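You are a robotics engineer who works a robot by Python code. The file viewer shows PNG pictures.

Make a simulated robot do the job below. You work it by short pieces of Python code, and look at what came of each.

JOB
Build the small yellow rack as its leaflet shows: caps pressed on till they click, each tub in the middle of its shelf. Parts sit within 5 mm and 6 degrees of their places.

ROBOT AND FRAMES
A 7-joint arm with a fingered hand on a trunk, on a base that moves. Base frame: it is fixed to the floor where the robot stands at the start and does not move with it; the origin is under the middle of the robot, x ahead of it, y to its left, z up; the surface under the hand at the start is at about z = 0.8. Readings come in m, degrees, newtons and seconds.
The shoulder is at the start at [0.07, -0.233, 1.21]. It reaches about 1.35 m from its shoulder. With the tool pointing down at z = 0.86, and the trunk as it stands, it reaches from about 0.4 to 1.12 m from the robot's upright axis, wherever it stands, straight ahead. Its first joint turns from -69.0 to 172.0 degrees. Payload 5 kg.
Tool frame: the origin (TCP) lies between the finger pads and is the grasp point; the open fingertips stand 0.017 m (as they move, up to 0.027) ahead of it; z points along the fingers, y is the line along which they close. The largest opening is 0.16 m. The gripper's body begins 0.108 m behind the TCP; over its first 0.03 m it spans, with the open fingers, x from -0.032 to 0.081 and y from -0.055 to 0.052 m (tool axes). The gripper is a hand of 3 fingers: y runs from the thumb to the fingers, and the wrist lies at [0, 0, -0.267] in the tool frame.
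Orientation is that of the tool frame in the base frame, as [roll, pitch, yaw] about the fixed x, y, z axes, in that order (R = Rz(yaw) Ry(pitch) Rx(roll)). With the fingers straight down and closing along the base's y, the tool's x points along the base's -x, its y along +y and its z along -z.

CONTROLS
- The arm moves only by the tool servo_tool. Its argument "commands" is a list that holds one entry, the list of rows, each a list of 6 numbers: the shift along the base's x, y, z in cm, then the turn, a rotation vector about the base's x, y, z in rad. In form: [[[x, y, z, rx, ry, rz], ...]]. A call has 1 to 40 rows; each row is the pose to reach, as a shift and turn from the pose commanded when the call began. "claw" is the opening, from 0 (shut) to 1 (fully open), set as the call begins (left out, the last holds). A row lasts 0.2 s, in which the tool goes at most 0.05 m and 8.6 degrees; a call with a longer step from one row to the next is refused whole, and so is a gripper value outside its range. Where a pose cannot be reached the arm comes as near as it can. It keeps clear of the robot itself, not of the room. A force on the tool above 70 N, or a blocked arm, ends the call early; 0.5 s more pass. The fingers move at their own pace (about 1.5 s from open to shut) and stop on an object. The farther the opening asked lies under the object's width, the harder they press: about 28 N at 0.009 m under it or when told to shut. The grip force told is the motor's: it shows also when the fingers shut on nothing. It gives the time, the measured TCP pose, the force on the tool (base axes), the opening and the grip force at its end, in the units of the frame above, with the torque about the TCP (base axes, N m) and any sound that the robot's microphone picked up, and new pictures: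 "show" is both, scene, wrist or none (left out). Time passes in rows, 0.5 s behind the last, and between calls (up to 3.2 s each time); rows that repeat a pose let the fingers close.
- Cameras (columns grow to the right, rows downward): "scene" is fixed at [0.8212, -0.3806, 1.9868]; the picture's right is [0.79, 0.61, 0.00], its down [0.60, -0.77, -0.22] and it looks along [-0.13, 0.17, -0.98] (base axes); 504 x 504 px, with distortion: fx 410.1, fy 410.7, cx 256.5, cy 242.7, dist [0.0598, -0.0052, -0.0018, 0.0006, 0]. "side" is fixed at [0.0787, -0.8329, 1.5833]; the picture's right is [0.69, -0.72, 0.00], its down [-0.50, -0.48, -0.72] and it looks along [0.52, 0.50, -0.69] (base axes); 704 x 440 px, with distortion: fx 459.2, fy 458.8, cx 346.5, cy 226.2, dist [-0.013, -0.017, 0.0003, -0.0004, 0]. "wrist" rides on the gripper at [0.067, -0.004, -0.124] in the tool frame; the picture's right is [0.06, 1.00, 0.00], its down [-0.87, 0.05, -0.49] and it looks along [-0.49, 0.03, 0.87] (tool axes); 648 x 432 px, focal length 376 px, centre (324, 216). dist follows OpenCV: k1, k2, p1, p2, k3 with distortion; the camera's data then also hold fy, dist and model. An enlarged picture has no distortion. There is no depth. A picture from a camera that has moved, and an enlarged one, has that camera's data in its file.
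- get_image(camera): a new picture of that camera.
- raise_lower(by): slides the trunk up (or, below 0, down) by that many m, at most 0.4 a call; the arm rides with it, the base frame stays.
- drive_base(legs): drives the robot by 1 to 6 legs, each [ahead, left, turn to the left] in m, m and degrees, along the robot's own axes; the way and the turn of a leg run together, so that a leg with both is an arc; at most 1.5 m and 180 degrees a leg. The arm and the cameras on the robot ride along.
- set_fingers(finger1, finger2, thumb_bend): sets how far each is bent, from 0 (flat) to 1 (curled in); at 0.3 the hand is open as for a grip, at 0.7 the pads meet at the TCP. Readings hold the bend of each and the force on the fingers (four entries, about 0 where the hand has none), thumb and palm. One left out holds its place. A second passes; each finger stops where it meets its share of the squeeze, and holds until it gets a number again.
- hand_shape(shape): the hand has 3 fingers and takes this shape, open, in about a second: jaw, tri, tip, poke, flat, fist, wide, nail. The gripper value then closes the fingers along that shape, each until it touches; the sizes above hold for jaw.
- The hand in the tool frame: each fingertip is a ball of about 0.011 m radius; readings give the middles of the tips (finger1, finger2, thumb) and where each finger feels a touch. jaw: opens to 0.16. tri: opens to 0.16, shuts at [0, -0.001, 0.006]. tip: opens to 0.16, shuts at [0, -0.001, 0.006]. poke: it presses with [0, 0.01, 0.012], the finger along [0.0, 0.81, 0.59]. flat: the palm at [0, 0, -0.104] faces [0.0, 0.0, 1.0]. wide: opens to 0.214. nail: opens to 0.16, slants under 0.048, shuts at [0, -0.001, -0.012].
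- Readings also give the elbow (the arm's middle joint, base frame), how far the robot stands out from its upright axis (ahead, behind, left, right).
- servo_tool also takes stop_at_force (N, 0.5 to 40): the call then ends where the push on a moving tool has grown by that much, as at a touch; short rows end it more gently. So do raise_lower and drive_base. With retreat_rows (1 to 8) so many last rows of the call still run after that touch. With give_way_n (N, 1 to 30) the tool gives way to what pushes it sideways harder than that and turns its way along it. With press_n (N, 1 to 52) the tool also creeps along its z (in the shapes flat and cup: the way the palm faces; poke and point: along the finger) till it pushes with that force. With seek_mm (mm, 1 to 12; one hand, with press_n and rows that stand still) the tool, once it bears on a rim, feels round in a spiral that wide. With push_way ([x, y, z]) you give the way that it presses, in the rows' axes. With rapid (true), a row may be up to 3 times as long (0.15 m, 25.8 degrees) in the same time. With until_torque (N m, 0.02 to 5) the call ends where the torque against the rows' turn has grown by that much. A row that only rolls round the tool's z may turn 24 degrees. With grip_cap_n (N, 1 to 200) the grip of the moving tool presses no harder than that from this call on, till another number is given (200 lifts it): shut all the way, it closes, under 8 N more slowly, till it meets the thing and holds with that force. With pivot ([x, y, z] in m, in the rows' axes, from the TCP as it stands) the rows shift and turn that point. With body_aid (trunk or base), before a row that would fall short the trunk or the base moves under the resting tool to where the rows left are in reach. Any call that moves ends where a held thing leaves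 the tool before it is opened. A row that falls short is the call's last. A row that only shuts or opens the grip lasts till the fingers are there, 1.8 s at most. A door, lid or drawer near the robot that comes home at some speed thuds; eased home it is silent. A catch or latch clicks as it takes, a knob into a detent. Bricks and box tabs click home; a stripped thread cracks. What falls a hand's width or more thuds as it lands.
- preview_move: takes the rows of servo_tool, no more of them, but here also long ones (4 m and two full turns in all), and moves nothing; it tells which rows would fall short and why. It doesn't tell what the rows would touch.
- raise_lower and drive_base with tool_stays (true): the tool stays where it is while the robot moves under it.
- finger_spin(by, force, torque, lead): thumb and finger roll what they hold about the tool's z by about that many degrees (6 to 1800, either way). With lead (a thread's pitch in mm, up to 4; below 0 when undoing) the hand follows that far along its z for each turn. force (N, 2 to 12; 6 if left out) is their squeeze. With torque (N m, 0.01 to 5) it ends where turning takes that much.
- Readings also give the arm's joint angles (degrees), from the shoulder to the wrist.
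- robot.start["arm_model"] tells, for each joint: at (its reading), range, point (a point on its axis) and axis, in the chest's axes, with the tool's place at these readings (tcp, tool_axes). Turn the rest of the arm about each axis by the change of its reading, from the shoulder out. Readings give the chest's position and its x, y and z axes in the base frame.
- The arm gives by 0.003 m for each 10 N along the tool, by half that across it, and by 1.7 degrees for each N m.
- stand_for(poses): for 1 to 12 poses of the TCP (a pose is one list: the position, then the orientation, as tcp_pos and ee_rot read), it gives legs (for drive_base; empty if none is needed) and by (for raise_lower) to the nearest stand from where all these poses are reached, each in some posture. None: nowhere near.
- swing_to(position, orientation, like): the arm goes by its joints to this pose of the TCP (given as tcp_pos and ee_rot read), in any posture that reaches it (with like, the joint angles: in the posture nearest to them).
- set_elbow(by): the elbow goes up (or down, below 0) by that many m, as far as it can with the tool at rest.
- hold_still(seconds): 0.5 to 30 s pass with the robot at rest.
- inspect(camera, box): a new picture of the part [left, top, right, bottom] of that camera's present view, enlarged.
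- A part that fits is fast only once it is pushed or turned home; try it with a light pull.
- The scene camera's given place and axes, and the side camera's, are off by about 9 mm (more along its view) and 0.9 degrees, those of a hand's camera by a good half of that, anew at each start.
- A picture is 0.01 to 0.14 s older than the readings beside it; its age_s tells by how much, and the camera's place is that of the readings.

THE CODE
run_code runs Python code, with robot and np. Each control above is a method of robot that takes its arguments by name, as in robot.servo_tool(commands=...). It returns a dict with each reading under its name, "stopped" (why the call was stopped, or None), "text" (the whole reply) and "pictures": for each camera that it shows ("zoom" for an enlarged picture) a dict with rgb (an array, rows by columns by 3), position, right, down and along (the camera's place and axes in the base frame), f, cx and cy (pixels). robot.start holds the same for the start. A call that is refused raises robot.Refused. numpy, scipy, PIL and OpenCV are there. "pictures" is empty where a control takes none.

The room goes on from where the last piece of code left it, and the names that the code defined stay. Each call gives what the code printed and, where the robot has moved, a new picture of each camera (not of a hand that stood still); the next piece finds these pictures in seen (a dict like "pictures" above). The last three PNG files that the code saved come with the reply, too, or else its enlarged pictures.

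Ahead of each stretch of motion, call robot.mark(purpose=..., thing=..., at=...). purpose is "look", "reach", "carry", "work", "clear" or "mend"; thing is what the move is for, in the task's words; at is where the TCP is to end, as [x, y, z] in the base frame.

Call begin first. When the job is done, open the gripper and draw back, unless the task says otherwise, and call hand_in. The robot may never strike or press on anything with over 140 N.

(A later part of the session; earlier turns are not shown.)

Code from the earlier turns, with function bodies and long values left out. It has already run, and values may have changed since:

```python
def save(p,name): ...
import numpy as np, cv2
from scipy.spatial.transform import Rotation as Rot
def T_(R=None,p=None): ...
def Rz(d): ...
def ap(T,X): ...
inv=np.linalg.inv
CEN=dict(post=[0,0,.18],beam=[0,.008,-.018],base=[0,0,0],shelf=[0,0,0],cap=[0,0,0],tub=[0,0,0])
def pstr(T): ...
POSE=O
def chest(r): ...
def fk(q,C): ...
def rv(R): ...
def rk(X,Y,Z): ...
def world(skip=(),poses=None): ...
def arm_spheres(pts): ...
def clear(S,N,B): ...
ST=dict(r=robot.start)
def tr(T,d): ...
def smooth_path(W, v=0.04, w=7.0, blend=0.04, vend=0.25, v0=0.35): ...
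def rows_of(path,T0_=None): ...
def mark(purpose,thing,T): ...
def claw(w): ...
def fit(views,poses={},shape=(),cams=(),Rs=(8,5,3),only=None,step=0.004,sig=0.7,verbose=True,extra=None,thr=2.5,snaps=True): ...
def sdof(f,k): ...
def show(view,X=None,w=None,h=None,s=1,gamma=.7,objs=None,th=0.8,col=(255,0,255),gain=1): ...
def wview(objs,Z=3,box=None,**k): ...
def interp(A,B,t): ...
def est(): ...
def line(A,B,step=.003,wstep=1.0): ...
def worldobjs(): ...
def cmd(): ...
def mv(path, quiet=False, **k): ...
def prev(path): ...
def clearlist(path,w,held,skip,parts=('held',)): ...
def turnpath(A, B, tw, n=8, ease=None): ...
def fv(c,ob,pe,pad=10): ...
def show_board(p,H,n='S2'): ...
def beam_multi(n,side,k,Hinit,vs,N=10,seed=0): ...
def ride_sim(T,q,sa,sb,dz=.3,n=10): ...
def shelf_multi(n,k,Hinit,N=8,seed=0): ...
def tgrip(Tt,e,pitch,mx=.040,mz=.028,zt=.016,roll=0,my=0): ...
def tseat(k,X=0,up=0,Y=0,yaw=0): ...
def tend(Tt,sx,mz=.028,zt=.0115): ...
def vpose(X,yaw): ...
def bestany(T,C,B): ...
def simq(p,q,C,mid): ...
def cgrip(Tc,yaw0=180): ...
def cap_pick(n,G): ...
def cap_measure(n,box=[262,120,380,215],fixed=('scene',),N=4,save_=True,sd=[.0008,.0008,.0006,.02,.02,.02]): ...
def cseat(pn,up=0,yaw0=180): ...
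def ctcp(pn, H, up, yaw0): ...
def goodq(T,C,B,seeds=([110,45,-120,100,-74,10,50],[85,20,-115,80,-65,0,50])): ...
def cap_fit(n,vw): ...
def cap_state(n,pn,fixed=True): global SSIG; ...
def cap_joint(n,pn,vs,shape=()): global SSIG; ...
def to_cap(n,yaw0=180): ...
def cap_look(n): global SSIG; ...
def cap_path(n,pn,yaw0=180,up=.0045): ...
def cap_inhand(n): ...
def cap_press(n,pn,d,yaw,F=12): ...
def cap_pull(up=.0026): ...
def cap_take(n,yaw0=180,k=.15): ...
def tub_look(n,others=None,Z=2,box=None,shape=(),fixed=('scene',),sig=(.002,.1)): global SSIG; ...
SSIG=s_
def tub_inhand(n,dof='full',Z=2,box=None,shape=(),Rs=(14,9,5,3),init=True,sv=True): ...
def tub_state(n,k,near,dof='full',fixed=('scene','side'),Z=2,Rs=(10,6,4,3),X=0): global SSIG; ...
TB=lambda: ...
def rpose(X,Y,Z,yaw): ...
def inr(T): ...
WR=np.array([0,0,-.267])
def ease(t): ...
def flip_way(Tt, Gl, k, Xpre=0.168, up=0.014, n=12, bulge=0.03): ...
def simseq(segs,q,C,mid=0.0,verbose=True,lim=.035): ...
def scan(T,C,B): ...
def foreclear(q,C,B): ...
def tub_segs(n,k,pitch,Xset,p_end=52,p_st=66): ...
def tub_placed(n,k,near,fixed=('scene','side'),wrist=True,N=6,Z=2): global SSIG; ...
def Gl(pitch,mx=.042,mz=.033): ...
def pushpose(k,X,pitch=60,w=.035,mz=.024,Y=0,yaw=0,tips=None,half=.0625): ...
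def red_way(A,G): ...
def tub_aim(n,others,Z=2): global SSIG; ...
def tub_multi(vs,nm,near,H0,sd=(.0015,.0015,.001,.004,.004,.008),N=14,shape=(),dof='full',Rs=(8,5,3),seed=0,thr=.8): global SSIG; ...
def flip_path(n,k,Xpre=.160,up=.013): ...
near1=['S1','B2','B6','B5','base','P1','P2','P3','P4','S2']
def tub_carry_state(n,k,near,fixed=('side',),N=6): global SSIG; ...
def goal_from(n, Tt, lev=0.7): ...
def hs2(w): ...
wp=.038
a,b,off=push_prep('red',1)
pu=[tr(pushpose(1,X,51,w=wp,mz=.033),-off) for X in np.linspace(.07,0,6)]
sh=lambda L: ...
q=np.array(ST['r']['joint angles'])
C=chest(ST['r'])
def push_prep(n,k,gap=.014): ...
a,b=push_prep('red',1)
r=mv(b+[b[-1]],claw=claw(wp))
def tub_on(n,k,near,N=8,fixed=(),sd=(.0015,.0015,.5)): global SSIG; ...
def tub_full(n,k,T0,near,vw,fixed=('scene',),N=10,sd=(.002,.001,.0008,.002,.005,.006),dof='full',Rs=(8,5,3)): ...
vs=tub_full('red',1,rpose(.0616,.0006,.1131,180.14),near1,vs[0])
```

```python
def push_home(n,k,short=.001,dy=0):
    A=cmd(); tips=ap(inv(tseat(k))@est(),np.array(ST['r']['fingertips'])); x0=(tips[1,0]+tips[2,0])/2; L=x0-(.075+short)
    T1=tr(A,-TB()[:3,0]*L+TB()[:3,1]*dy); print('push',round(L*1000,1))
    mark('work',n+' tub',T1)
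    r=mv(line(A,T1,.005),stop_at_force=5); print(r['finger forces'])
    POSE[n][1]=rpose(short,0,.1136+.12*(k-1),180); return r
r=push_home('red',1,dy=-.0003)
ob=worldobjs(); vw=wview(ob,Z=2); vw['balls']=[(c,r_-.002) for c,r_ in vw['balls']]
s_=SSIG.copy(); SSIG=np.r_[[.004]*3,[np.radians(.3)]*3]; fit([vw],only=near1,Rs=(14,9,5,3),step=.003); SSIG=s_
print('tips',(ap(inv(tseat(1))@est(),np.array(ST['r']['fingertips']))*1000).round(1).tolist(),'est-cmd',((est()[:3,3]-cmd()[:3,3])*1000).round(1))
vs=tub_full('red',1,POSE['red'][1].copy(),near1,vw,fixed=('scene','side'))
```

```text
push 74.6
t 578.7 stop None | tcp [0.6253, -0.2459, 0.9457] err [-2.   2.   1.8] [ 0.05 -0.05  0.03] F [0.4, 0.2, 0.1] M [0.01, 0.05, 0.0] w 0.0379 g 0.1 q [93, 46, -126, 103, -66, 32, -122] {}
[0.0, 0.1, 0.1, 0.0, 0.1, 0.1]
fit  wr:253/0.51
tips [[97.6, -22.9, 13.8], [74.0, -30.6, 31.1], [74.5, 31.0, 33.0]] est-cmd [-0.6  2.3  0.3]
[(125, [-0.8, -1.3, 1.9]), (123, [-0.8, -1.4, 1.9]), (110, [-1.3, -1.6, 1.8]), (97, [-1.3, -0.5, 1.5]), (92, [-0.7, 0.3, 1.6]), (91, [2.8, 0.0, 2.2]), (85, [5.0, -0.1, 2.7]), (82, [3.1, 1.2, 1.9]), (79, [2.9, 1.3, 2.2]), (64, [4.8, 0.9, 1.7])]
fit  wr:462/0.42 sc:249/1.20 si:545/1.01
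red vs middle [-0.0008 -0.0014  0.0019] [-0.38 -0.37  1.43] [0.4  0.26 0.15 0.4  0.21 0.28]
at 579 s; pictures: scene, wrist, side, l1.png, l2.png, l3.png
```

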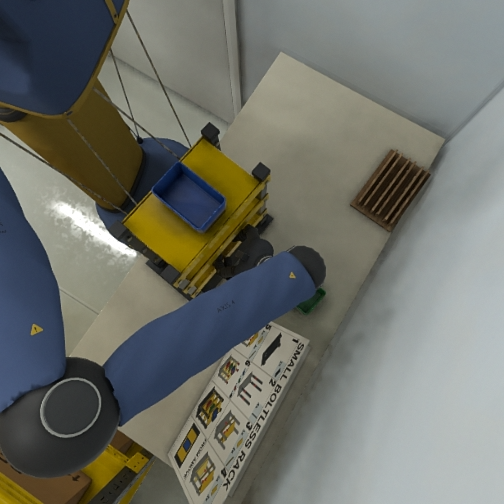

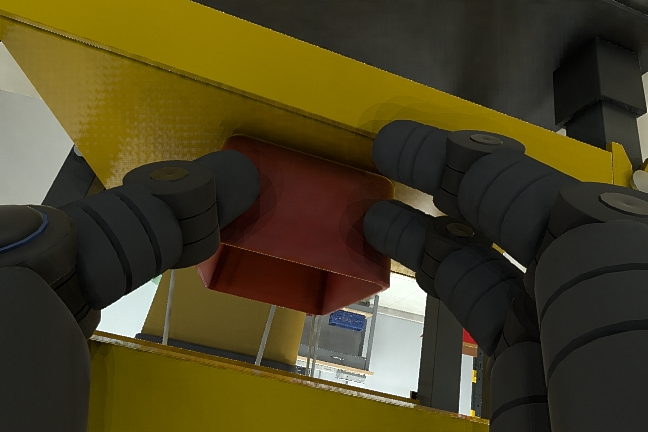

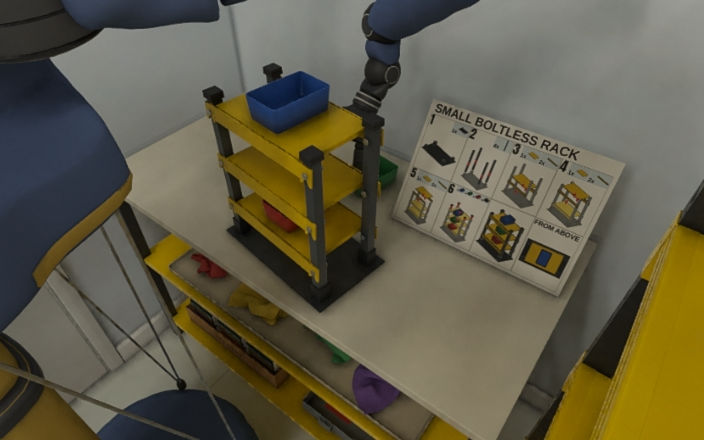

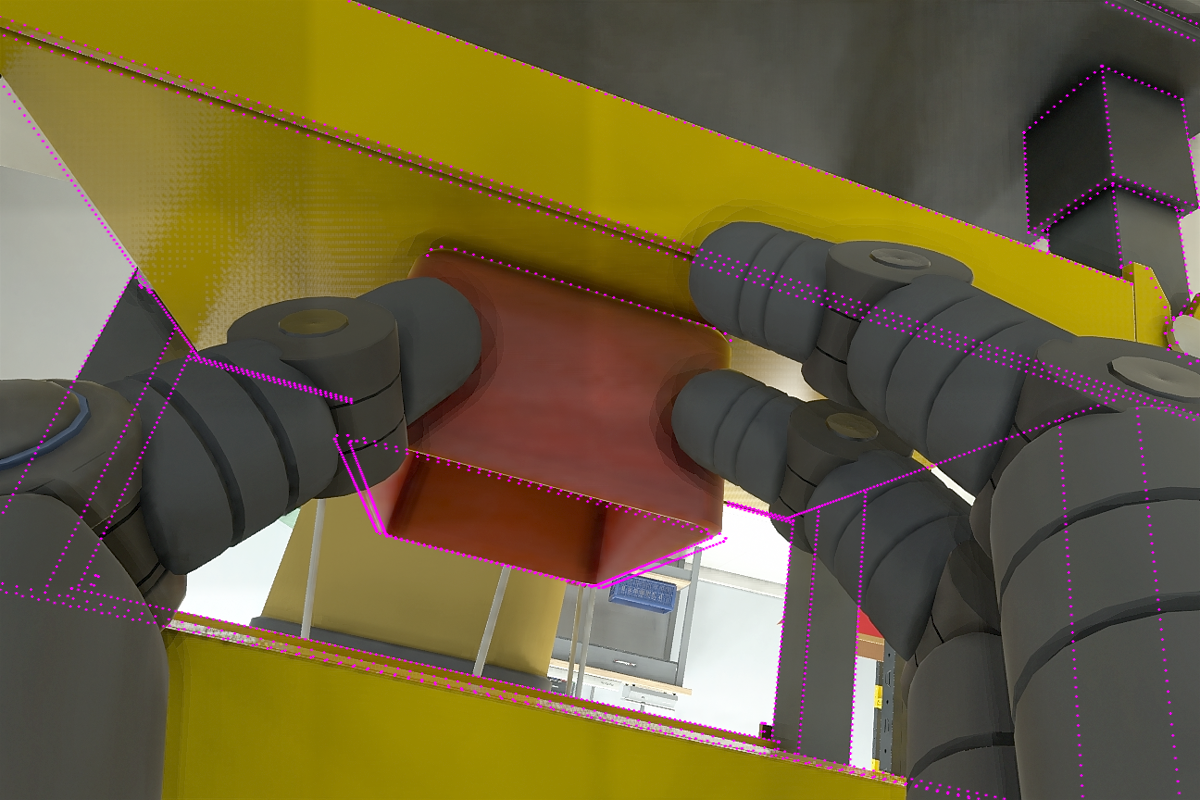

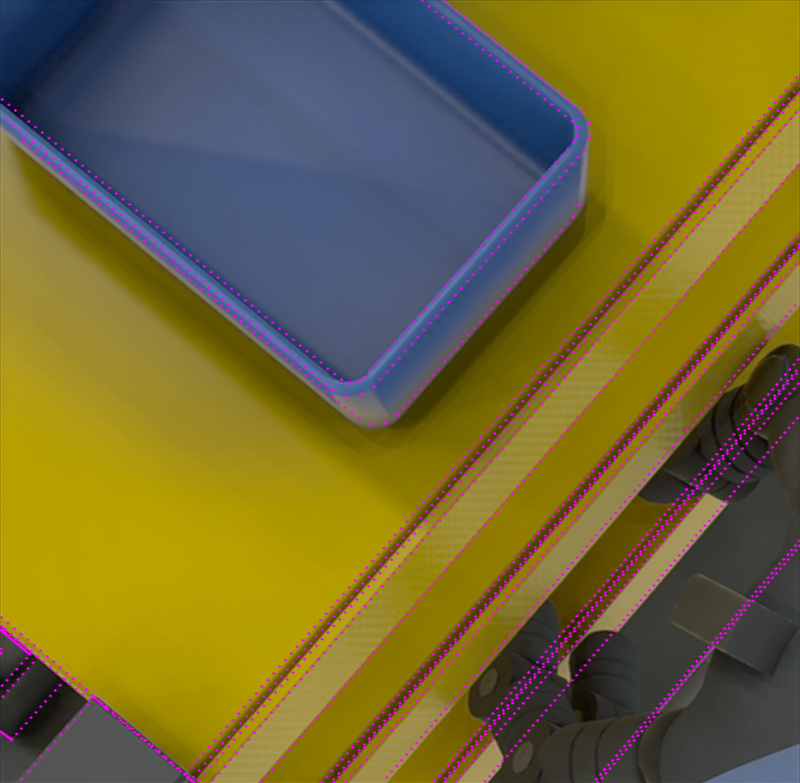

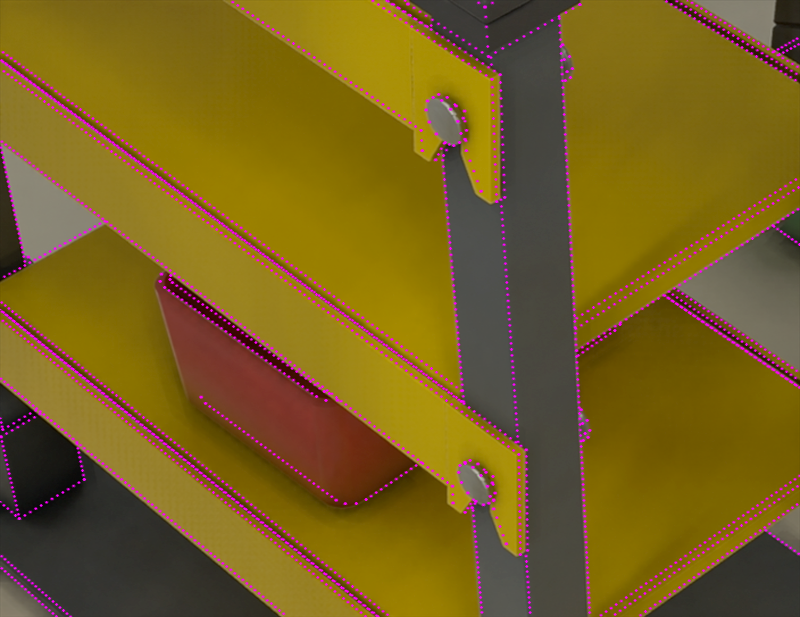

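```python
POSE_bak={k:[v[0],v[1].copy()] for k,v in POSE.items()}
ob=worldobjs(); pe=np.array([rk(x,y,z) for x in(-.1,.1) for y in(-.17,.17) for z in(0,.41)])
vsF=[fv('scene',ob,pe,6),fv('side',ob,pe,6)]
for v in vsF: v['balls']=[(c,r_*.9) for c,r_ in v['balls']]
b0=POSE['base'][1].copy(); f=fit(vsF,{'base':'plane'},only=['base'],Rs=(5,3,2.5)); print('base',pstr(inv(b0)@POSE['base'][1]))
for n in ['P1','P2','P3','P4','B1','B2','B3','B4','B5','B6','S1','S2','S3','C1','C2','C3','C4','blue']:
    t0=POSE[n][1].copy(); f=fit(vsF,{n:'full'},only=[n],Rs=(4,3,2.5),verbose=False,step=.002)
    c=np.array(CEN[POSE[n][0]]) if POSE[n][0] in CEN else np.zeros(3)
    if n[0]=='P': c=np.array([0,0,.35])
    print(n,'shift (rack mm)',(TB()[:3,:3].T@(ap(POSE[n][1],c)-ap(t0,c))*1000).round(1),'turn',np.degrees(rv(POSE[n][1][:3,:3]@t0[:3,:3].T)).round(1),len(np.concatenate(f['r'])))
    POSE[n][1]=t0
POSE['base'][1]=b0
save(np.hstack([show(vsF[0],rk(0,0,.2),1100,1100,.8)[:880,:880],show(vsF[1],rk(0,0,.2),1300,1300,880/1300)[:880,:880]]),'l1.png')
```

```text
fit  sc:82/0.32 si:206/0.59
base [-0.0001  0.0001  0.    ] [0.   0.   0.03]
P1 shift (rack mm) [ 0.1  0.1 -0.3] turn [ 0.   0.1 -1.5] 395
P2 shift (rack mm) [ 0.1  0.4 -0.3] turn [-0.1  0.1 -0.3] 181
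P3 shift (rack mm) [-6.  -4.8  5.4] turn [ 0.3 -0.5  1.1] 205
P4 shift (rack mm) [-0.4 -0.1 -0.8] turn [ 0.1 -0.   0.7] 110
B1 shift (rack mm) [-1.  -0.5  0.4] turn [ 0.1  1.4 -0. ] 258
B2 shift (rack mm) [ 0.5 -0.1  0.1] turn [-0.1 -0.9  0. ] 148
B3 shift (rack mm) [-0.4  0.1  0. ] turn [-0.   0.2 -0.1] 259
B4 shift (rack mm) [-1.  -0.  -0.2] turn [ 0.   2.7 -0. ] 310
B5 shift (rack mm) [-1.  -0.1 -0. ] turn [ 0.1  1.6 -0. ] 257
B6 shift (rack mm) [ 0.7 -0.3  0.1] turn [-0.2 -1.3  0.1] 230
S1 shift (rack mm) [ 0.7 -0.5 -0.7] turn [ 0.2 -0.9 -0. ] 165
S2 shift (rack mm) [-0.2  0.5 -0.4] turn [ 0.1 -0.5 -0.2] 211
S3 shift (rack mm) [ 0.8  0.  -0.4] turn [ 0.1 -0.5  0. ] 402
C1 shift (rack mm) [0.2 0.5 0.7] turn [ 1.1 -0.3 -0.6] 154
C2 shift (rack mm) [-0.  -0.3  1. ] turn [ 0.6  0.5 -0.3] 133
C3 shift (rack mm) [0.  0.6 0.9] turn [ 0.1 -1.2 -0.3] 118
C4 shift (rack mm) [-0.2  0.1  1. ] turn [0.8 0.4 0. ] 158
blue shift (rack mm) [ 0.5  0.7 -0.1] turn [ 0.4 -0.4 -0.2] 306
at 579 s; pictures: l1.png
```

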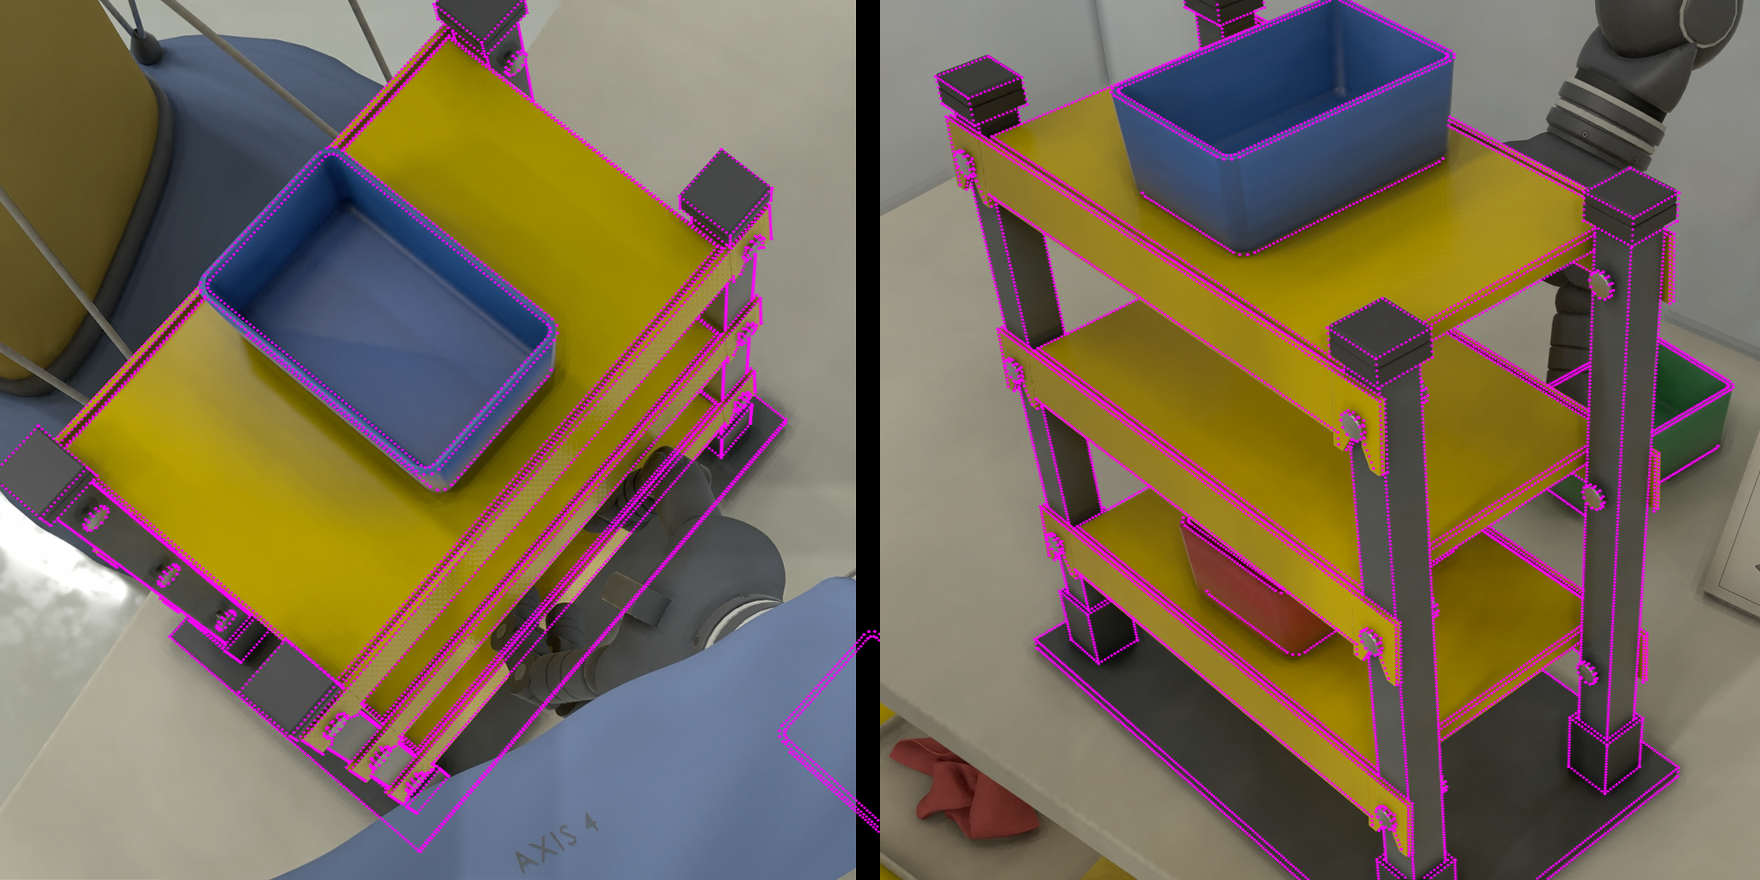

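```python
for n,pn in(('C1','P2'),('C2','P1'),('C3','P3'),('C4','P4')): POSE[n][1]=cseat(pn,-.0071)
POSE['red'][1]=rpose(-.001,-.0014,.1131,181.4)
A=cmd(); off=est()[:3,3]-A[:3,3]; Xh=TB()[:3,0]; pg=72; wg=.099
Gg=POSE['green'][1]@Gl(pg); Hg=tr(Gg,Xh*.010+np.array([0,0,.05]))
O=tr(A,Xh*.045+np.array([0,0,.008]))
p0=smooth_path([A,tr(A,Xh*.02),O],v=.016,v0=.4,vend=.9)
# unwind round the wrist
def unwind(O,Hg,n=14):
    a,b=inr(O),inr(Hg); w0,w1=ap(a,WR),ap(b,WR); out=[]
    tp,tw=turnpath(O,Hg,+1,n)
    for i,T in enumerate(tp):
        t=(i+1)/n; T=T.copy(); pos=O[:3,3]+(Hg[:3,3]-O[:3,3])*np.array([1-(1-t)**2.2,ease(t),t**2.5])+Xh*.012*np.sin(np.pi*t)+np.array([0,0,.008*np.sin(np.pi*t)])
        T[:3,3]=pos; out.append(T)
    return out,tw
W,tw=unwind(O,tr(Hg,-off*0)); print(tw)
p1=smooth_path([O]+W,v=.03,w=8.2,blend=.01,v0=.7,vend=.25); print(len(p0),len(p1))
q=np.array(ST['r']['joint angles']); C=chest(ST['r'])
G_=Gl(pg); 
def flip_way(Tt,Gl,k,Xpre=.168,up=.014,n=12,bulge=.02,dx=0):
    t0=inr(Tt); y0=np.degrees(np.arctan2(t0[1,0],t0[0,0])); Z1=.1121+.12*(k-1)+up
    wl=ap(Gl,WR); out=[Tt@Gl,tr(Tt@Gl,TB()[:3,0]*dx*.5+np.array([0,0,.045]))]
    w0=ap(t0,wl)+[dx,0,.085]; w1=ap(T_(Rz(180),[Xpre,0,Z1]),wl)
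    for t in np.linspace(0,1,n+1):
        ps=y0+(180-y0)*t; w=w0.copy()
        w[0]+=(w1[0]-w0[0])*ease(min(1,t/.8)); w[1]+=(w1[1]-w0[1])*ease(t); w[2]+=(w1[2]-w0[2])*ease(min(1,t/.7))+bulge*np.sin(np.pi*t)
        R=Rz(ps)[:3,:3]; out.append(TB()@T_(R,w-R@wl)@Gl)
    return out
fl=smooth_path(flip_way(POSE['green'][1],G_,2,dx=.025),v=.04,w=8.2,blend=.02,v0=.25,vend=.2)
S_=rpose(.064,0,.2321+.005,180)@G_; pu=[pushpose(2,X,51,w=wp,mz=.033) for X in np.linspace(.078,0,5)]
simseq([('out',p0,wp,None,('red',)),('unwind',p1,wg,None,()),('down',line(Hg,Gg,.015),wg,None,('green',)),('flip',fl,.08,('tub',inv(G_)),('green',)),('in',line(fl[-1],S_,.02),.08,('tub',inv(G_)),('green',)),('push',pu,wp,None,('green',))],q,C,.008,lim=.04)
allp=[p0[-1]]+p1[2::3]+[p1[-1],Gg]+fl[2::3]+[fl[-1],S_]+pu[::2]
print(len(allp),robot.preview_move(commands=[rows_of(allp,cmd())])['text'][:400])
```

```text
197.8001843555208
4 27
out      n 4 e0.0000 m 14 [93, 44, -127, 96, -69, 36, -127] end [93, 44, -127, 96, -69, 36, -127] elb [ 0.7  -0.55  1.49] {'tip': '15 B2@0', 'finger': '15 B6@0'}
unwind   n27 e0.0000 m 12 [93, 46, -120, 96, -71, 23, -81] end [78, 48, -108, 110, -65, -34, 83] elb [ 0.68 -0.59  1.4 ] {'tip': '23 green@26', 'wrist': '28 B3l@26', 'cam': '25 B6@26'}
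down     n 4 e0.0000 m 19 [77, 48, -108, 110, -64, -35, 82] end [74, 47, -108, 108, -61, -37, 80] elb [ 0.67 -0.58  1.37] {'finger': '39 table@3', 'tip': '15 table@3', 'cam': '23 B6@0', 'fore': '49 B3@3', 'wrist': '21 B3l@2'}
flip     n27 e0.0000 m  5 [102, 51, -116, 105, -78, 21, -107] end [102, 51, -116, 105, -78, 21, -107] elb [ 0.67 -0.62  1.56] {'tip': '31 table@0', 'cam': '27 B6@1', 'held': '14 table@0', 'fore': '59 blue@0', 'wrist': '22 B3l@0'}
in       n 6 e0.0000 m  6 [102, 52, -116, 108, -78, 20, -105] end [102, 55, -115, 120, -75, 16, -96] elb [ 0.65 -0.65  1.55] {'finger': '6 B3l@5', 'tip': '19 B3l@5', 'held': '5 S2@5'}
push     n 5 e0.0000 m  2 [99, 46, -121, 96, -81, 40, -130] end [99, 50, -119, 109, -77, 36, -120] elb [ 0.67 -0.61  1.53] {'finger': '6 B3l@4', 'tip': '8 B6@4'}
26 would fall short: row 9, 10, 11, 12, 13, 14 (row 9: joint 3, 7 at its end (1 is at the shoulder); short by 0.007 m and 124.0 degrees; another posture of the arm reaches the last pose; with body_aid the robot looks for a place from which the rows are in reach)
fingertips at the last pose, as now bent (base frame): [[0.637, -0.268, 1.047], [0.613, -0.275, 1.065], [0.616, -0.213, 1.067]]
at 579 s; pictures: scene, wrist, side
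```

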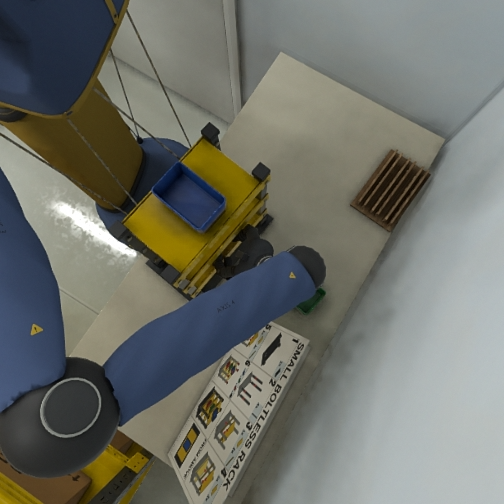

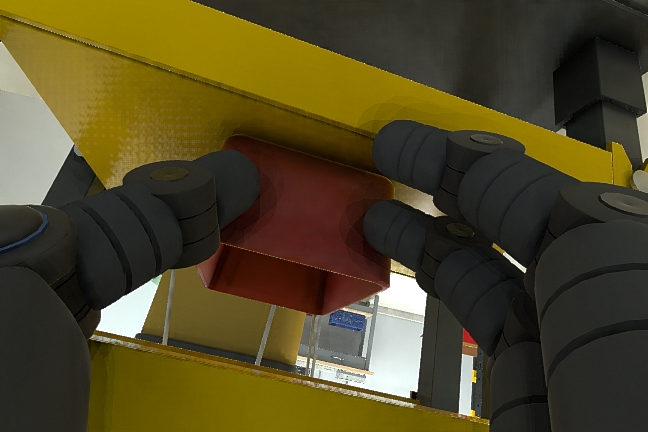

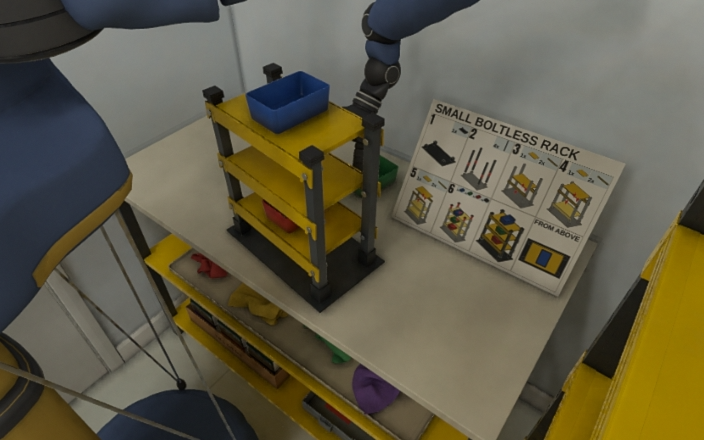

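```python
_rows_of0=rows_of if '_rows_of0' not in globals() else _rows_of0
def rows_of(path,A):
    rows=[list(r_) for r_ in _rows_of0(path,A)]; last=np.zeros(3)
    for r_ in rows:
        v=np.array(r_[3:]); n=np.linalg.norm(v)
        if n>1e-6:
            alt=v-2*np.pi*v/n
            if np.linalg.norm(alt-last)<np.linalg.norm(v-last): v=alt
        r_[3:]=[float(round(a,5)) for a in v]; last=v
    return rows
print(np.round(rows_of(allp,cmd()),2)[:,3:].tolist())
print(robot.preview_move(commands=[rows_of(allp,cmd())])['text'][:400])
prev(p0+p1)
rr=np.array(rows_of(p0+p1,cmd())); print(np.degrees(np.linalg.norm(np.diff(rr[:,3:],axis=0),axis=1)).round(1))
```

```text
[[0.0, 0.0, 0.0], [-0.23, -0.1, -0.31], [-0.43, -0.2, -0.67], [-0.6, -0.29, -1.04], [-0.71, -0.34, -1.45], [-0.79, -0.36, -1.86], [-0.81, -0.31, -2.29], [-0.78, -0.18, -2.72], [-0.69, 0.05, -3.13], [-0.61, 0.24, -3.35], [-0.61, 0.24, -3.35], [-0.61, 0.24, -3.35], [-0.61, 0.24, -3.34], [-0.57, 0.1, -2.94], [-0.51, -0.02, -2.53], [-0.45, -0.12, -2.12], [-0.39, -0.2, -1.7], [-0.32, -0.26, -1.29], [-0.25, -0.31, -0.87], [-0.18, -0.35, -0.46], [-0.13, -0.36, -0.23], [-0.13, -0.36, -0.23], [-0.13, -0.36, -0.23], [0.0, 0.0, -0.0], [0.0, 0.0, -0.0], [0.0, 0.0, -0.0]]
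every row is in reach
fingertips at the last pose, as now bent (base frame): [[0.637, -0.268, 1.047], [0.613, -0.275, 1.065], [0.616, -0.213, 1.067]]
preview: every row is in reach
[0.  0.  0.  6.9 8.  8.  8.  8.  8.  8.  8.  8.  8.  8.1 8.1 8.1 8.1 8.1 8.2 8.3 8.3 8.4 8.5 8.7 8.9 9.2 9.3 8.  5.9 3.7]
at 579 s; pictures: scene, wrist, side
```

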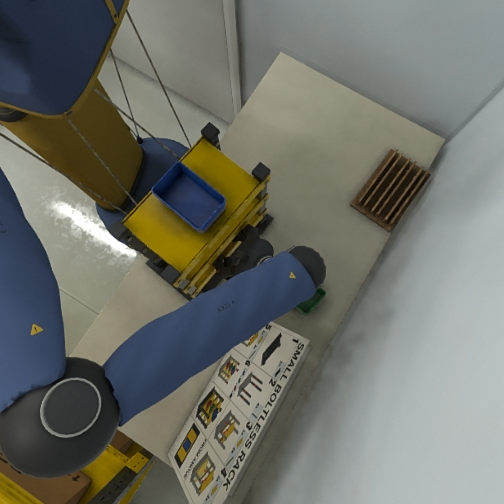

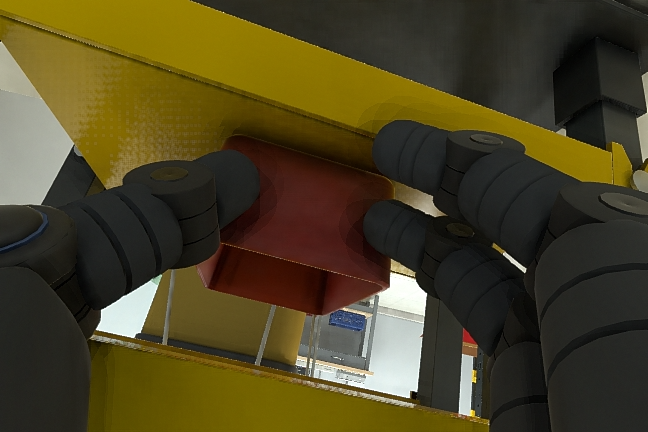

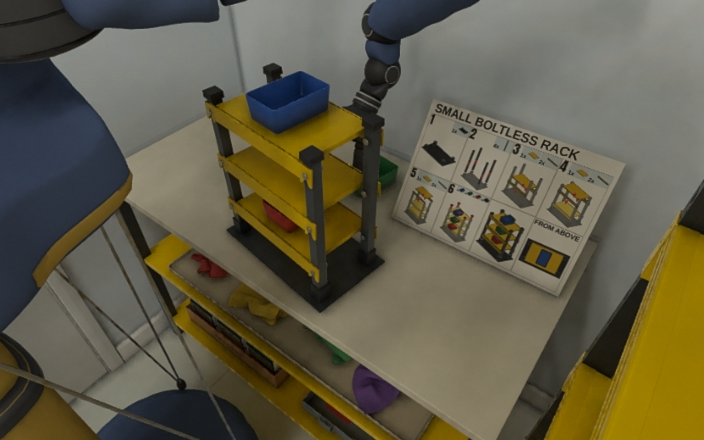

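```python
W,tw=unwind(O,tr(Hg,-np.array([-.001,.002,0])))
p1=smooth_path([O]+W,v=.03,w=7.7,blend=.01,v0=.8,vend=.25)
pa=p0+p1[:3]; pb=p1[3:]
rr=np.array(rows_of(pb,pa[-1])); print(len(pb),np.degrees(np.linalg.norm(rr[-1,3:])),np.degrees(np.linalg.norm(np.diff(rr[:,3:],axis=0),axis=1)).max())
mark('clear','red tub',pa[-1]); r=mv(pa)
if not r['stopped']:
    mark('reach','green tub',Gg); r=mv(pb+[pb[-1]],claw=claw(wg)); print(r['elbow'])
    vw=tub_aim('green',[])
    S,N=arm_spheres(fk(np.array(r['joint angles']),chest(r))[1]); print({k:(int(d*1000),o) for k,(d,o) in clear(S,N,world()).items()})
```

```text
25 176.3762274344679 8.318567460531746
t 580.7 stop None | tcp [0.703, -0.2453, 0.9576] err [-1.   2.2  3.3] [ 0.09  0.22 -0.26] F [0.6, -0.4, -0.2] M [0.01, 0.04, 0.01] w 0.0379 g 0.0 q [94, 46, -124, 97, -70, 30, -104] {}
t 586.1 stop None | tcp [0.7937, -0.1968, 0.8896] err [-2.   4.2  0.8] [ 0.09 -0.01  0.18] F [0.1, -1.0, -0.8] M [0.02, 0.02, -0.01] w 0.0983 g 0.1 q [80, 48, -110, 111, -65, -34, 84] {}
[0.6773, -0.582, 1.4101]
fit  wr:154/0.29
in tool [-0.0058 -0.0027  0.0952] [ 179.88  -18.02 -179.86] est-cmd [-2.1  3.7  0.3]
tips in tub frame [[-0.0482  0.0625  0.0785]
 [-0.019   0.0623  0.0872]
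 [-0.0345 -0.0581  0.0838]]
{'fore': (69, 'blue'), 'wrist': (43, 'B3')}
at 586 s; pictures: scene, wrist, side, l1.png
```

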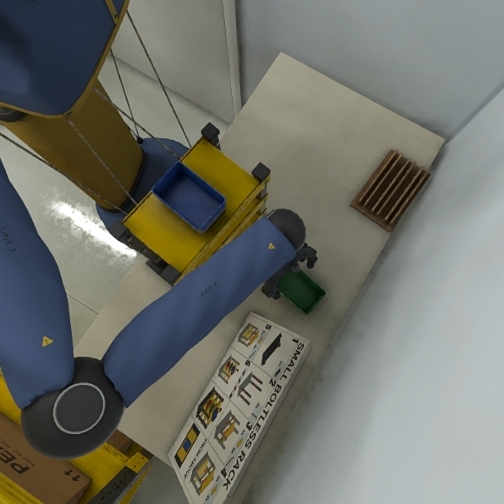

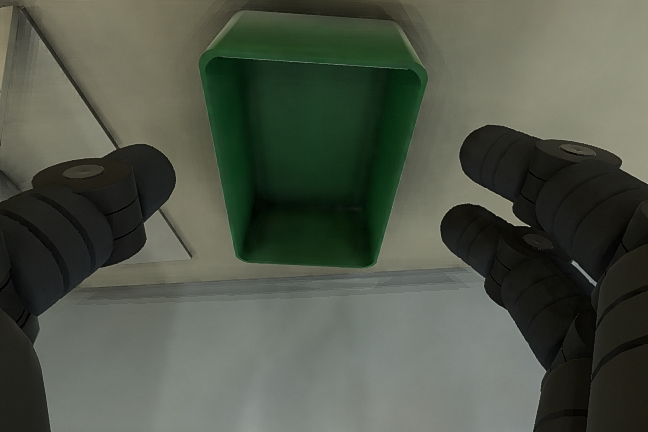

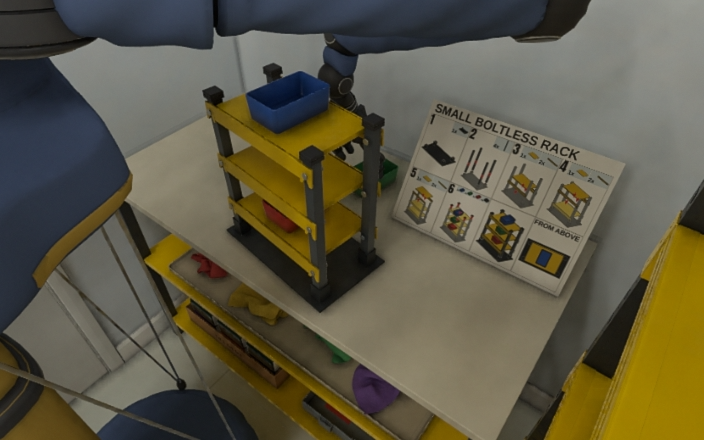

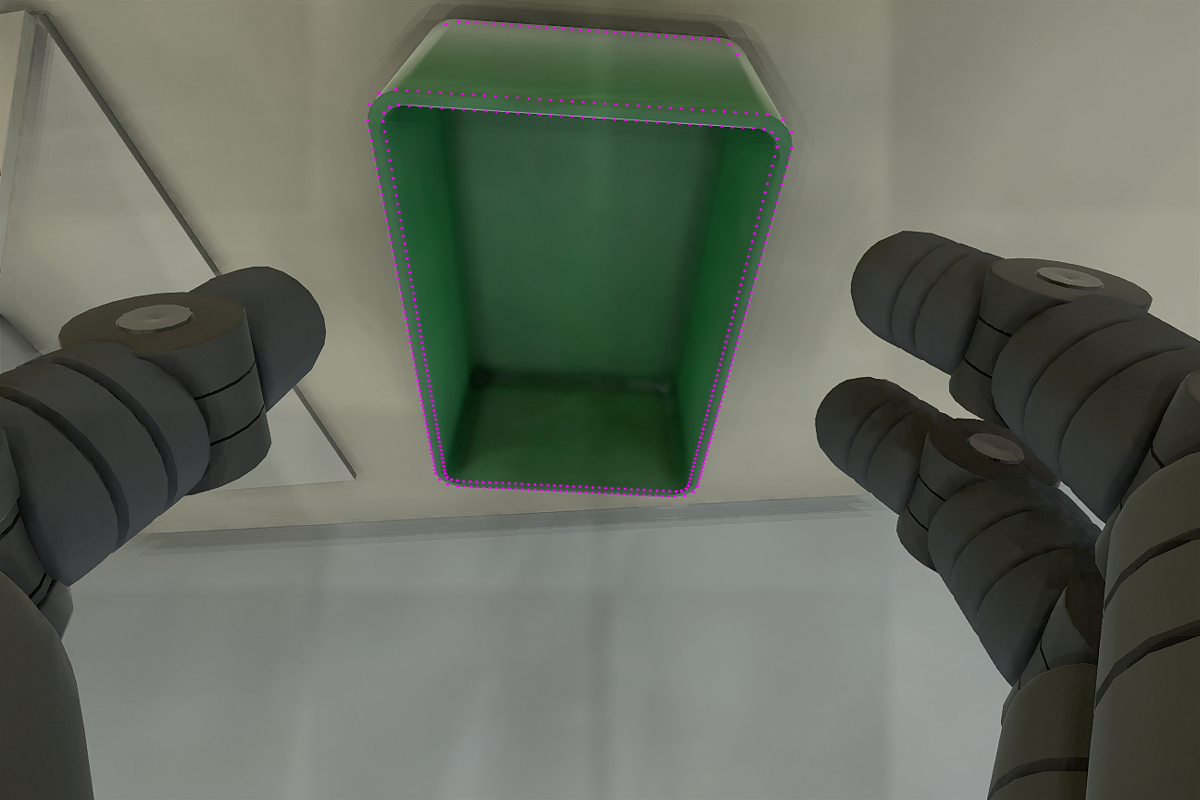

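```python
A=cmd(); Rg=POSE['green'][1][:3,:3]; T1=tr(A,Rg@np.array([-.008,-.0016,-.0502]))
r=mv(smooth_path([A,T1],v=.012,v0=.5,vend=.25)); print(r['finger forces'])
if not r['stopped'] and max(r['finger forces'])<2 and np.abs(r['wrist_force']).max()<4:
    r=mv([T1]*3,claw=0); print(r['finger forces'],r['fingertips'])
    vw=wview(['green'],Z=2); vw['balls']=[(c,r_-.006) for c,r_ in vw['balls']]
    T0=POSE['green'][1].copy(); out=[]; rg=np.random.default_rng(1)
    for i in range(10):
        POSE['green'][1]=T0@T_(Rz(-.4+rg.normal()*.3),[rg.normal()*.0012,rg.normal()*.0012,0])
        f=fit([vw],{'green':[0,1,2,5]},only=['green'],Rs=(8,5,3),step=.002,snaps=False,verbose=False); e=np.concatenate(f['r']); out.append((int((np.abs(e)<.7).sum()),POSE['green'][1].copy()))
    out.sort(key=lambda a:-a[0]); print([o[0] for o in out]); POSE['green'][1]=out[0][1]
    POSE['hgreen']=['tub',inv(est())@POSE['green'][1]]; print(pstr(POSE['green'][1]),pstr(POSE['hgreen'][1]))
    print('tips in tub',ap(inv(POSE['hgreen'][1]),np.array(r['fingertips'])).round(4)); save(show(vw,w=1200),'l1.png')
```

```text
t 587.8 stop None | tcp [0.7861, -0.2001, 0.8403] err [-1.5  2.   1.7] [-0.   -0.    0.25] F [0.1, -0.8, 0.5] M [0.01, -0.03, 0.04] w 0.0983 g 0.1 q [76, 47, -111, 108, -60, -36, 81] {}
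[0.0, 0.0, 0.0, 0.0, 0.1, 0.0]
t 589.5 stop None | tcp [0.786, -0.2, 0.8403] err [-1.6  2.1  1.7] [ 0.09 -0.01  0.28] F [-0.1, 0.2, 0.3] M [-0.02, 0.03, -0.04] w 0.0762 g 27.7 q [76, 47, -111, 108, -60, -36, 81] {'mean force': [-0.11, 0.05, 0.08], 'touch': [[0.0152, 0.0407, 0.0048], [-0.0151, 0.0414, 0.005], [-0.0008, -0.0421, 0.004]]}
[13.3, 13.6, 0.0, 0.1, 26.7, 0.1] [[0.0152, 0.0486, 0.0061], [-0.0148, 0.0487, 0.0055], [0.0, -0.0515, 0.0047]]
[115, 115, 112, 112, 112, 112, 112, 73, 59, 38]
[ 0.8273 -0.2034  0.8012] [ 0.    0.   -3.15] [-0.0271 -0.0006  0.0495] [-179.89  -18.03  179.25]
tips in tub [[-0.053   0.0498  0.0283]
 [-0.0247  0.0495  0.0382]
 [-0.0403 -0.0505  0.0341]]
at 590 s; pictures: scene, wrist, side, l1.png
```

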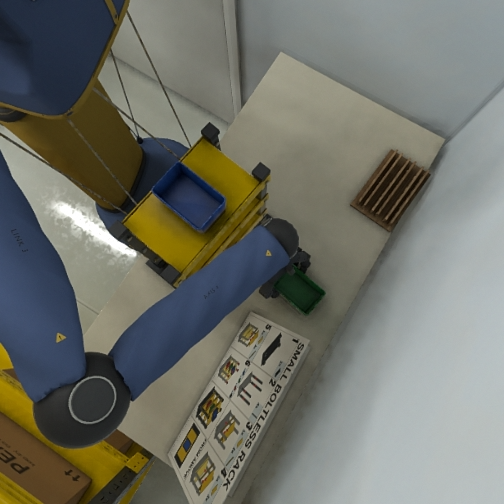

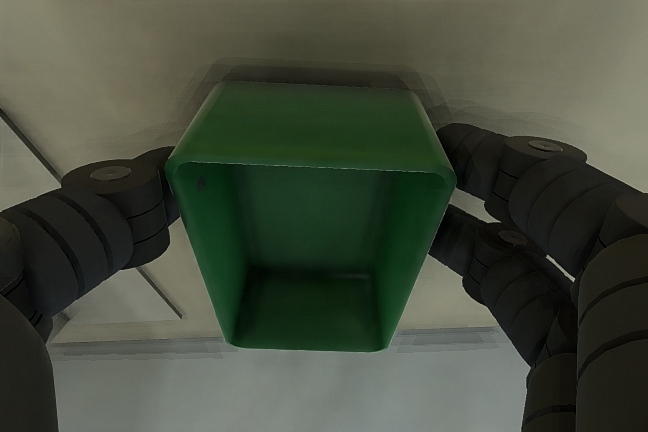

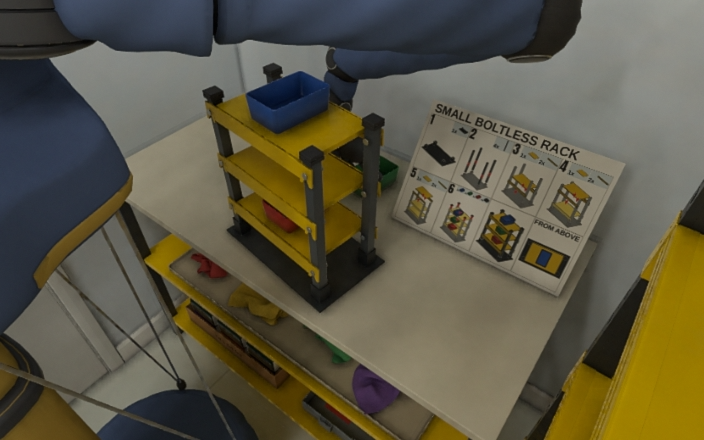

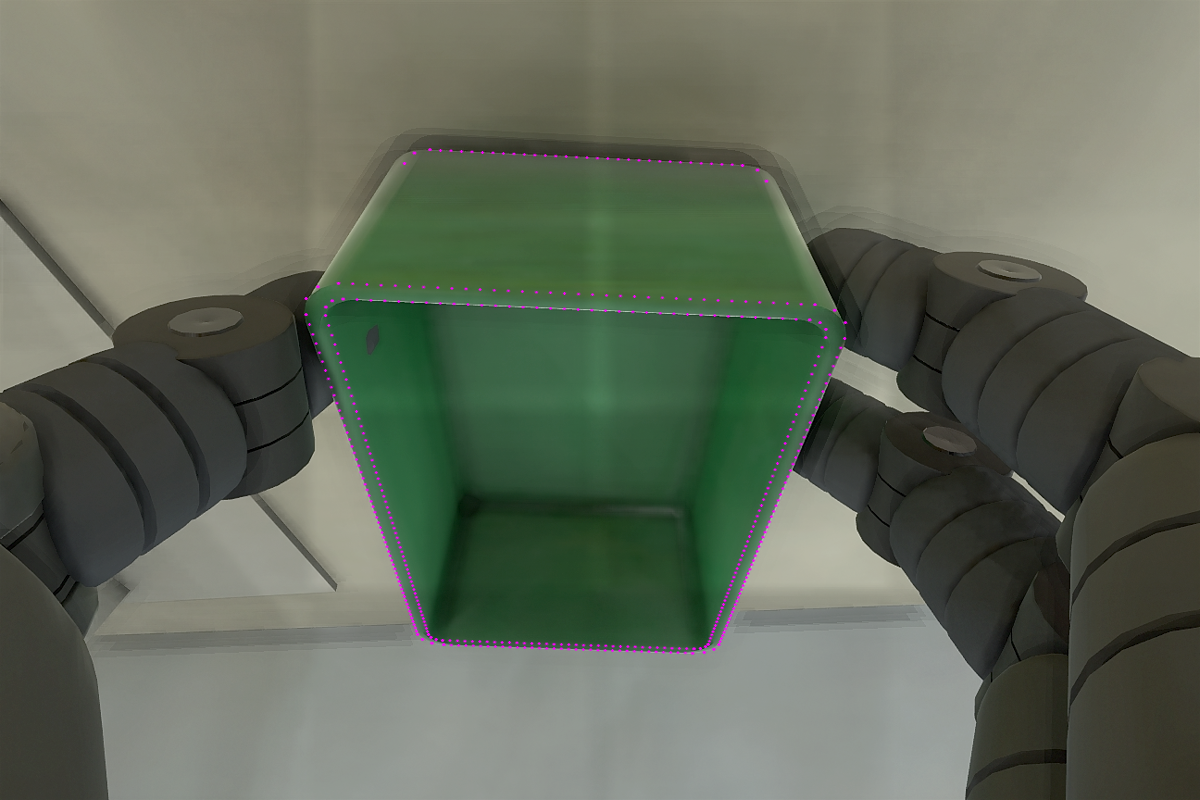

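```python
H=POSE['hgreen'][1]; A=cmd(); off=est()[:3,3]-A[:3,3]
W=flip_way(A@H,inv(H),2,Xpre=.168,up=.013,dx=.025); W[0]=A
W[-1]=interp(W[-2],W[-1],.8)
p=smooth_path(W,v=.04,w=8.0,blend=.02,v0=.25,vend=.2); rr=np.array(rows_of(p,A)); print(len(p),np.degrees(np.linalg.norm(rr[-1,3:])))
q=np.array(ST['r']['joint angles']); C=chest(ST['r'])
simseq([('flip',[tr(T,off) for T in p],.08,('tub',H),('green',))],q,C,.005,lim=.05); clearlist(p,.08,('tub',H),('green',))
S_=rpose(.066,0,.2321+.005,180)@inv(H); pu=[pushpose(2,X,51,w=wp,mz=.033) for X in np.linspace(.08,0,4)]
print(robot.preview_move(commands=[rows_of(p+[S_]+pu,cmd())])['text'][:300])
for T in p[::3]+[p[-1]]: print(pstr(inr(T@H)),ap(inr(T),WR).round(3))
```

```text
27 178.84659081821775
flip     n27 e0.0000 m  7 [104, 51, -117, 106, -76, 21, -103] end [104, 51, -117, 106, -76, 21, -103] elb [ 0.67 -0.62  1.56] {'tip': '32 table@0', 'cam': '29 B6@1', 'held': '14 table@0', 'flange': '49 B3l@0', 'fore': '61 blue@0', 'wrist': '24 B3l@0'}
0:held/table 13  1:held/table 41  2:held/back 62  3:held/back 63  4:held/back 58  5:held/back 53  6:held/back 51  7:held/back 51  8:held/back 54  9:held/back 59  10:held/back 67  11:held/back 78  12:held/back 90  13:held/back 105  14:held/back 122  15:held/B3h1 114  16:held/B3h1 93  17:held/B3h1 75  18:held/B3h1 60  19:held/B3h1 49  20:held/B3l 40  21:held/B3l 32  22:held/B3l 29  23:held/B3l 29  24:held/B6 29  25:held/B6 28  26:held/B6 28
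every row is in reach
fingertips at the last pose, as now bent (base frame): [[0.64, -0.286, 1.044], [0.617, -0.294, 1.062], [0.612, -0.194, 1.07]]
[0.2892 0.0464 0.0153] [-0.12  0.03 -1.88] [0.166 0.053 0.308]
[0.3105 0.064  0.0907] [0.  0.  6.3] [0.187 0.052 0.383]
[0.3071 0.1085 0.1205] [ 0.    0.   29.99] [0.199 0.048 0.413]
[0.295  0.1387 0.1661] [ 0.    0.   53.68] [0.221 0.04  0.459]
[0.2744 0.1506 0.2129] [ 0.    0.   77.38] [0.246 0.03  0.505]
[0.2475 0.1414 0.2485] [  0.     0.   101.07] [0.27  0.02  0.541]
[0.2173 0.1125 0.2606] [  0.     0.   124.76] [0.287 0.01  0.553]
[0.1872 0.0687 0.2554] [  0.     0.   148.45] [0.292 0.003 0.548]
[0.1707 0.0217 0.2485] [  0.     0.   170.17] [ 0.292 -0.001  0.541]
[0.1687 0.0067 0.2461] [  0.     0.   176.97] [ 0.292 -0.001  0.539]
at 590 s; pictures: scene, wrist, side
```

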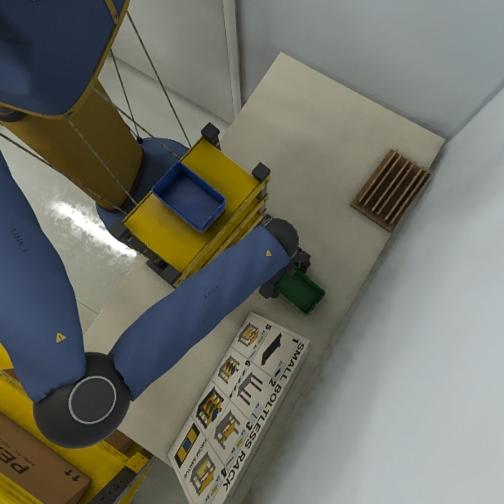

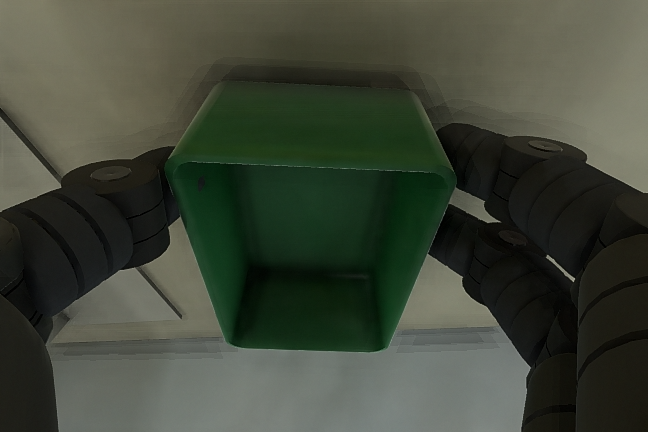

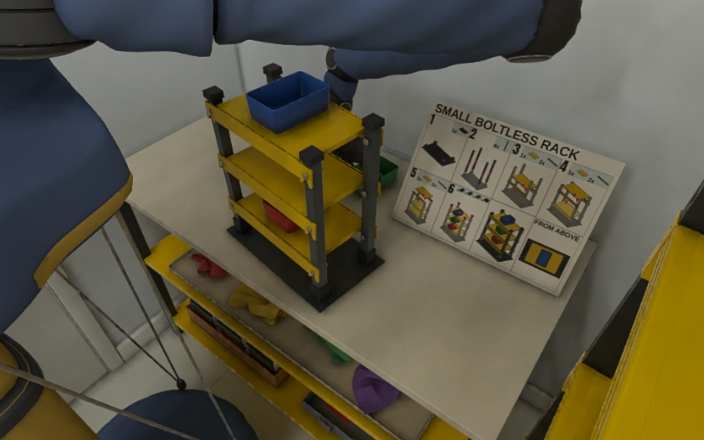

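```python
mark('carry','green tub',rpose(.066,0,.2321,180)@inv(H))
r=mv(p+[p[-1]]); print(r['finger forces'],r['elbow'])
near2=['S2','B6','B3','B1','B2','S1','P1','P2','P3','P4','S3','base']
vs,rel=tub_carry_state('green',2,near2,fixed=('scene',))
```

```text
t 595.3 stop None | tcp [0.7516, -0.2432, 1.0863] err [-0.7  3.2  1.1] [ 0.05  0.27 -0.17] F [0.8, -0.1, -0.1] M [-0.01, 0.0, 0.02] w 0.0762 g 28.2 q [106, 51, -120, 107, -74, 22, -102] {'touch': [[0.0158, 0.0406, 0.0056], [-0.0156, 0.041, 0.006], [0.0001, -0.0426, 0.0043]]}
[13.4, 13.5, 0.0, 0.0, 26.7, 0.1] [0.662, -0.6063, 1.5763]
fit  wr:408/0.31
[(93, [-26.7, -0.8, 49.3]), (93, [-26.7, -0.8, 49.3]), (92, [-26.7, -0.8, 49.3]), (88, [-26.7, -0.7, 49.4]), (87, [-26.7, -0.7, 49.3]), (76, [-26.6, -0.7, 49.6])]
fit  wr:722/0.28 sc:196/0.82
[-0.0267 -0.0008  0.0493] [179.77 -18.54 179.52] [0.22 0.25 0.25 0.41 0.15 0.2 ] {}
vs seat [0.1693 0.0094 0.0159] [ 0.35 -0.41 -3.43] est-cmd [0.2 2.3 1.7]
at 595 s; pictures: scene, wrist, side, l1.png, l2.png
```

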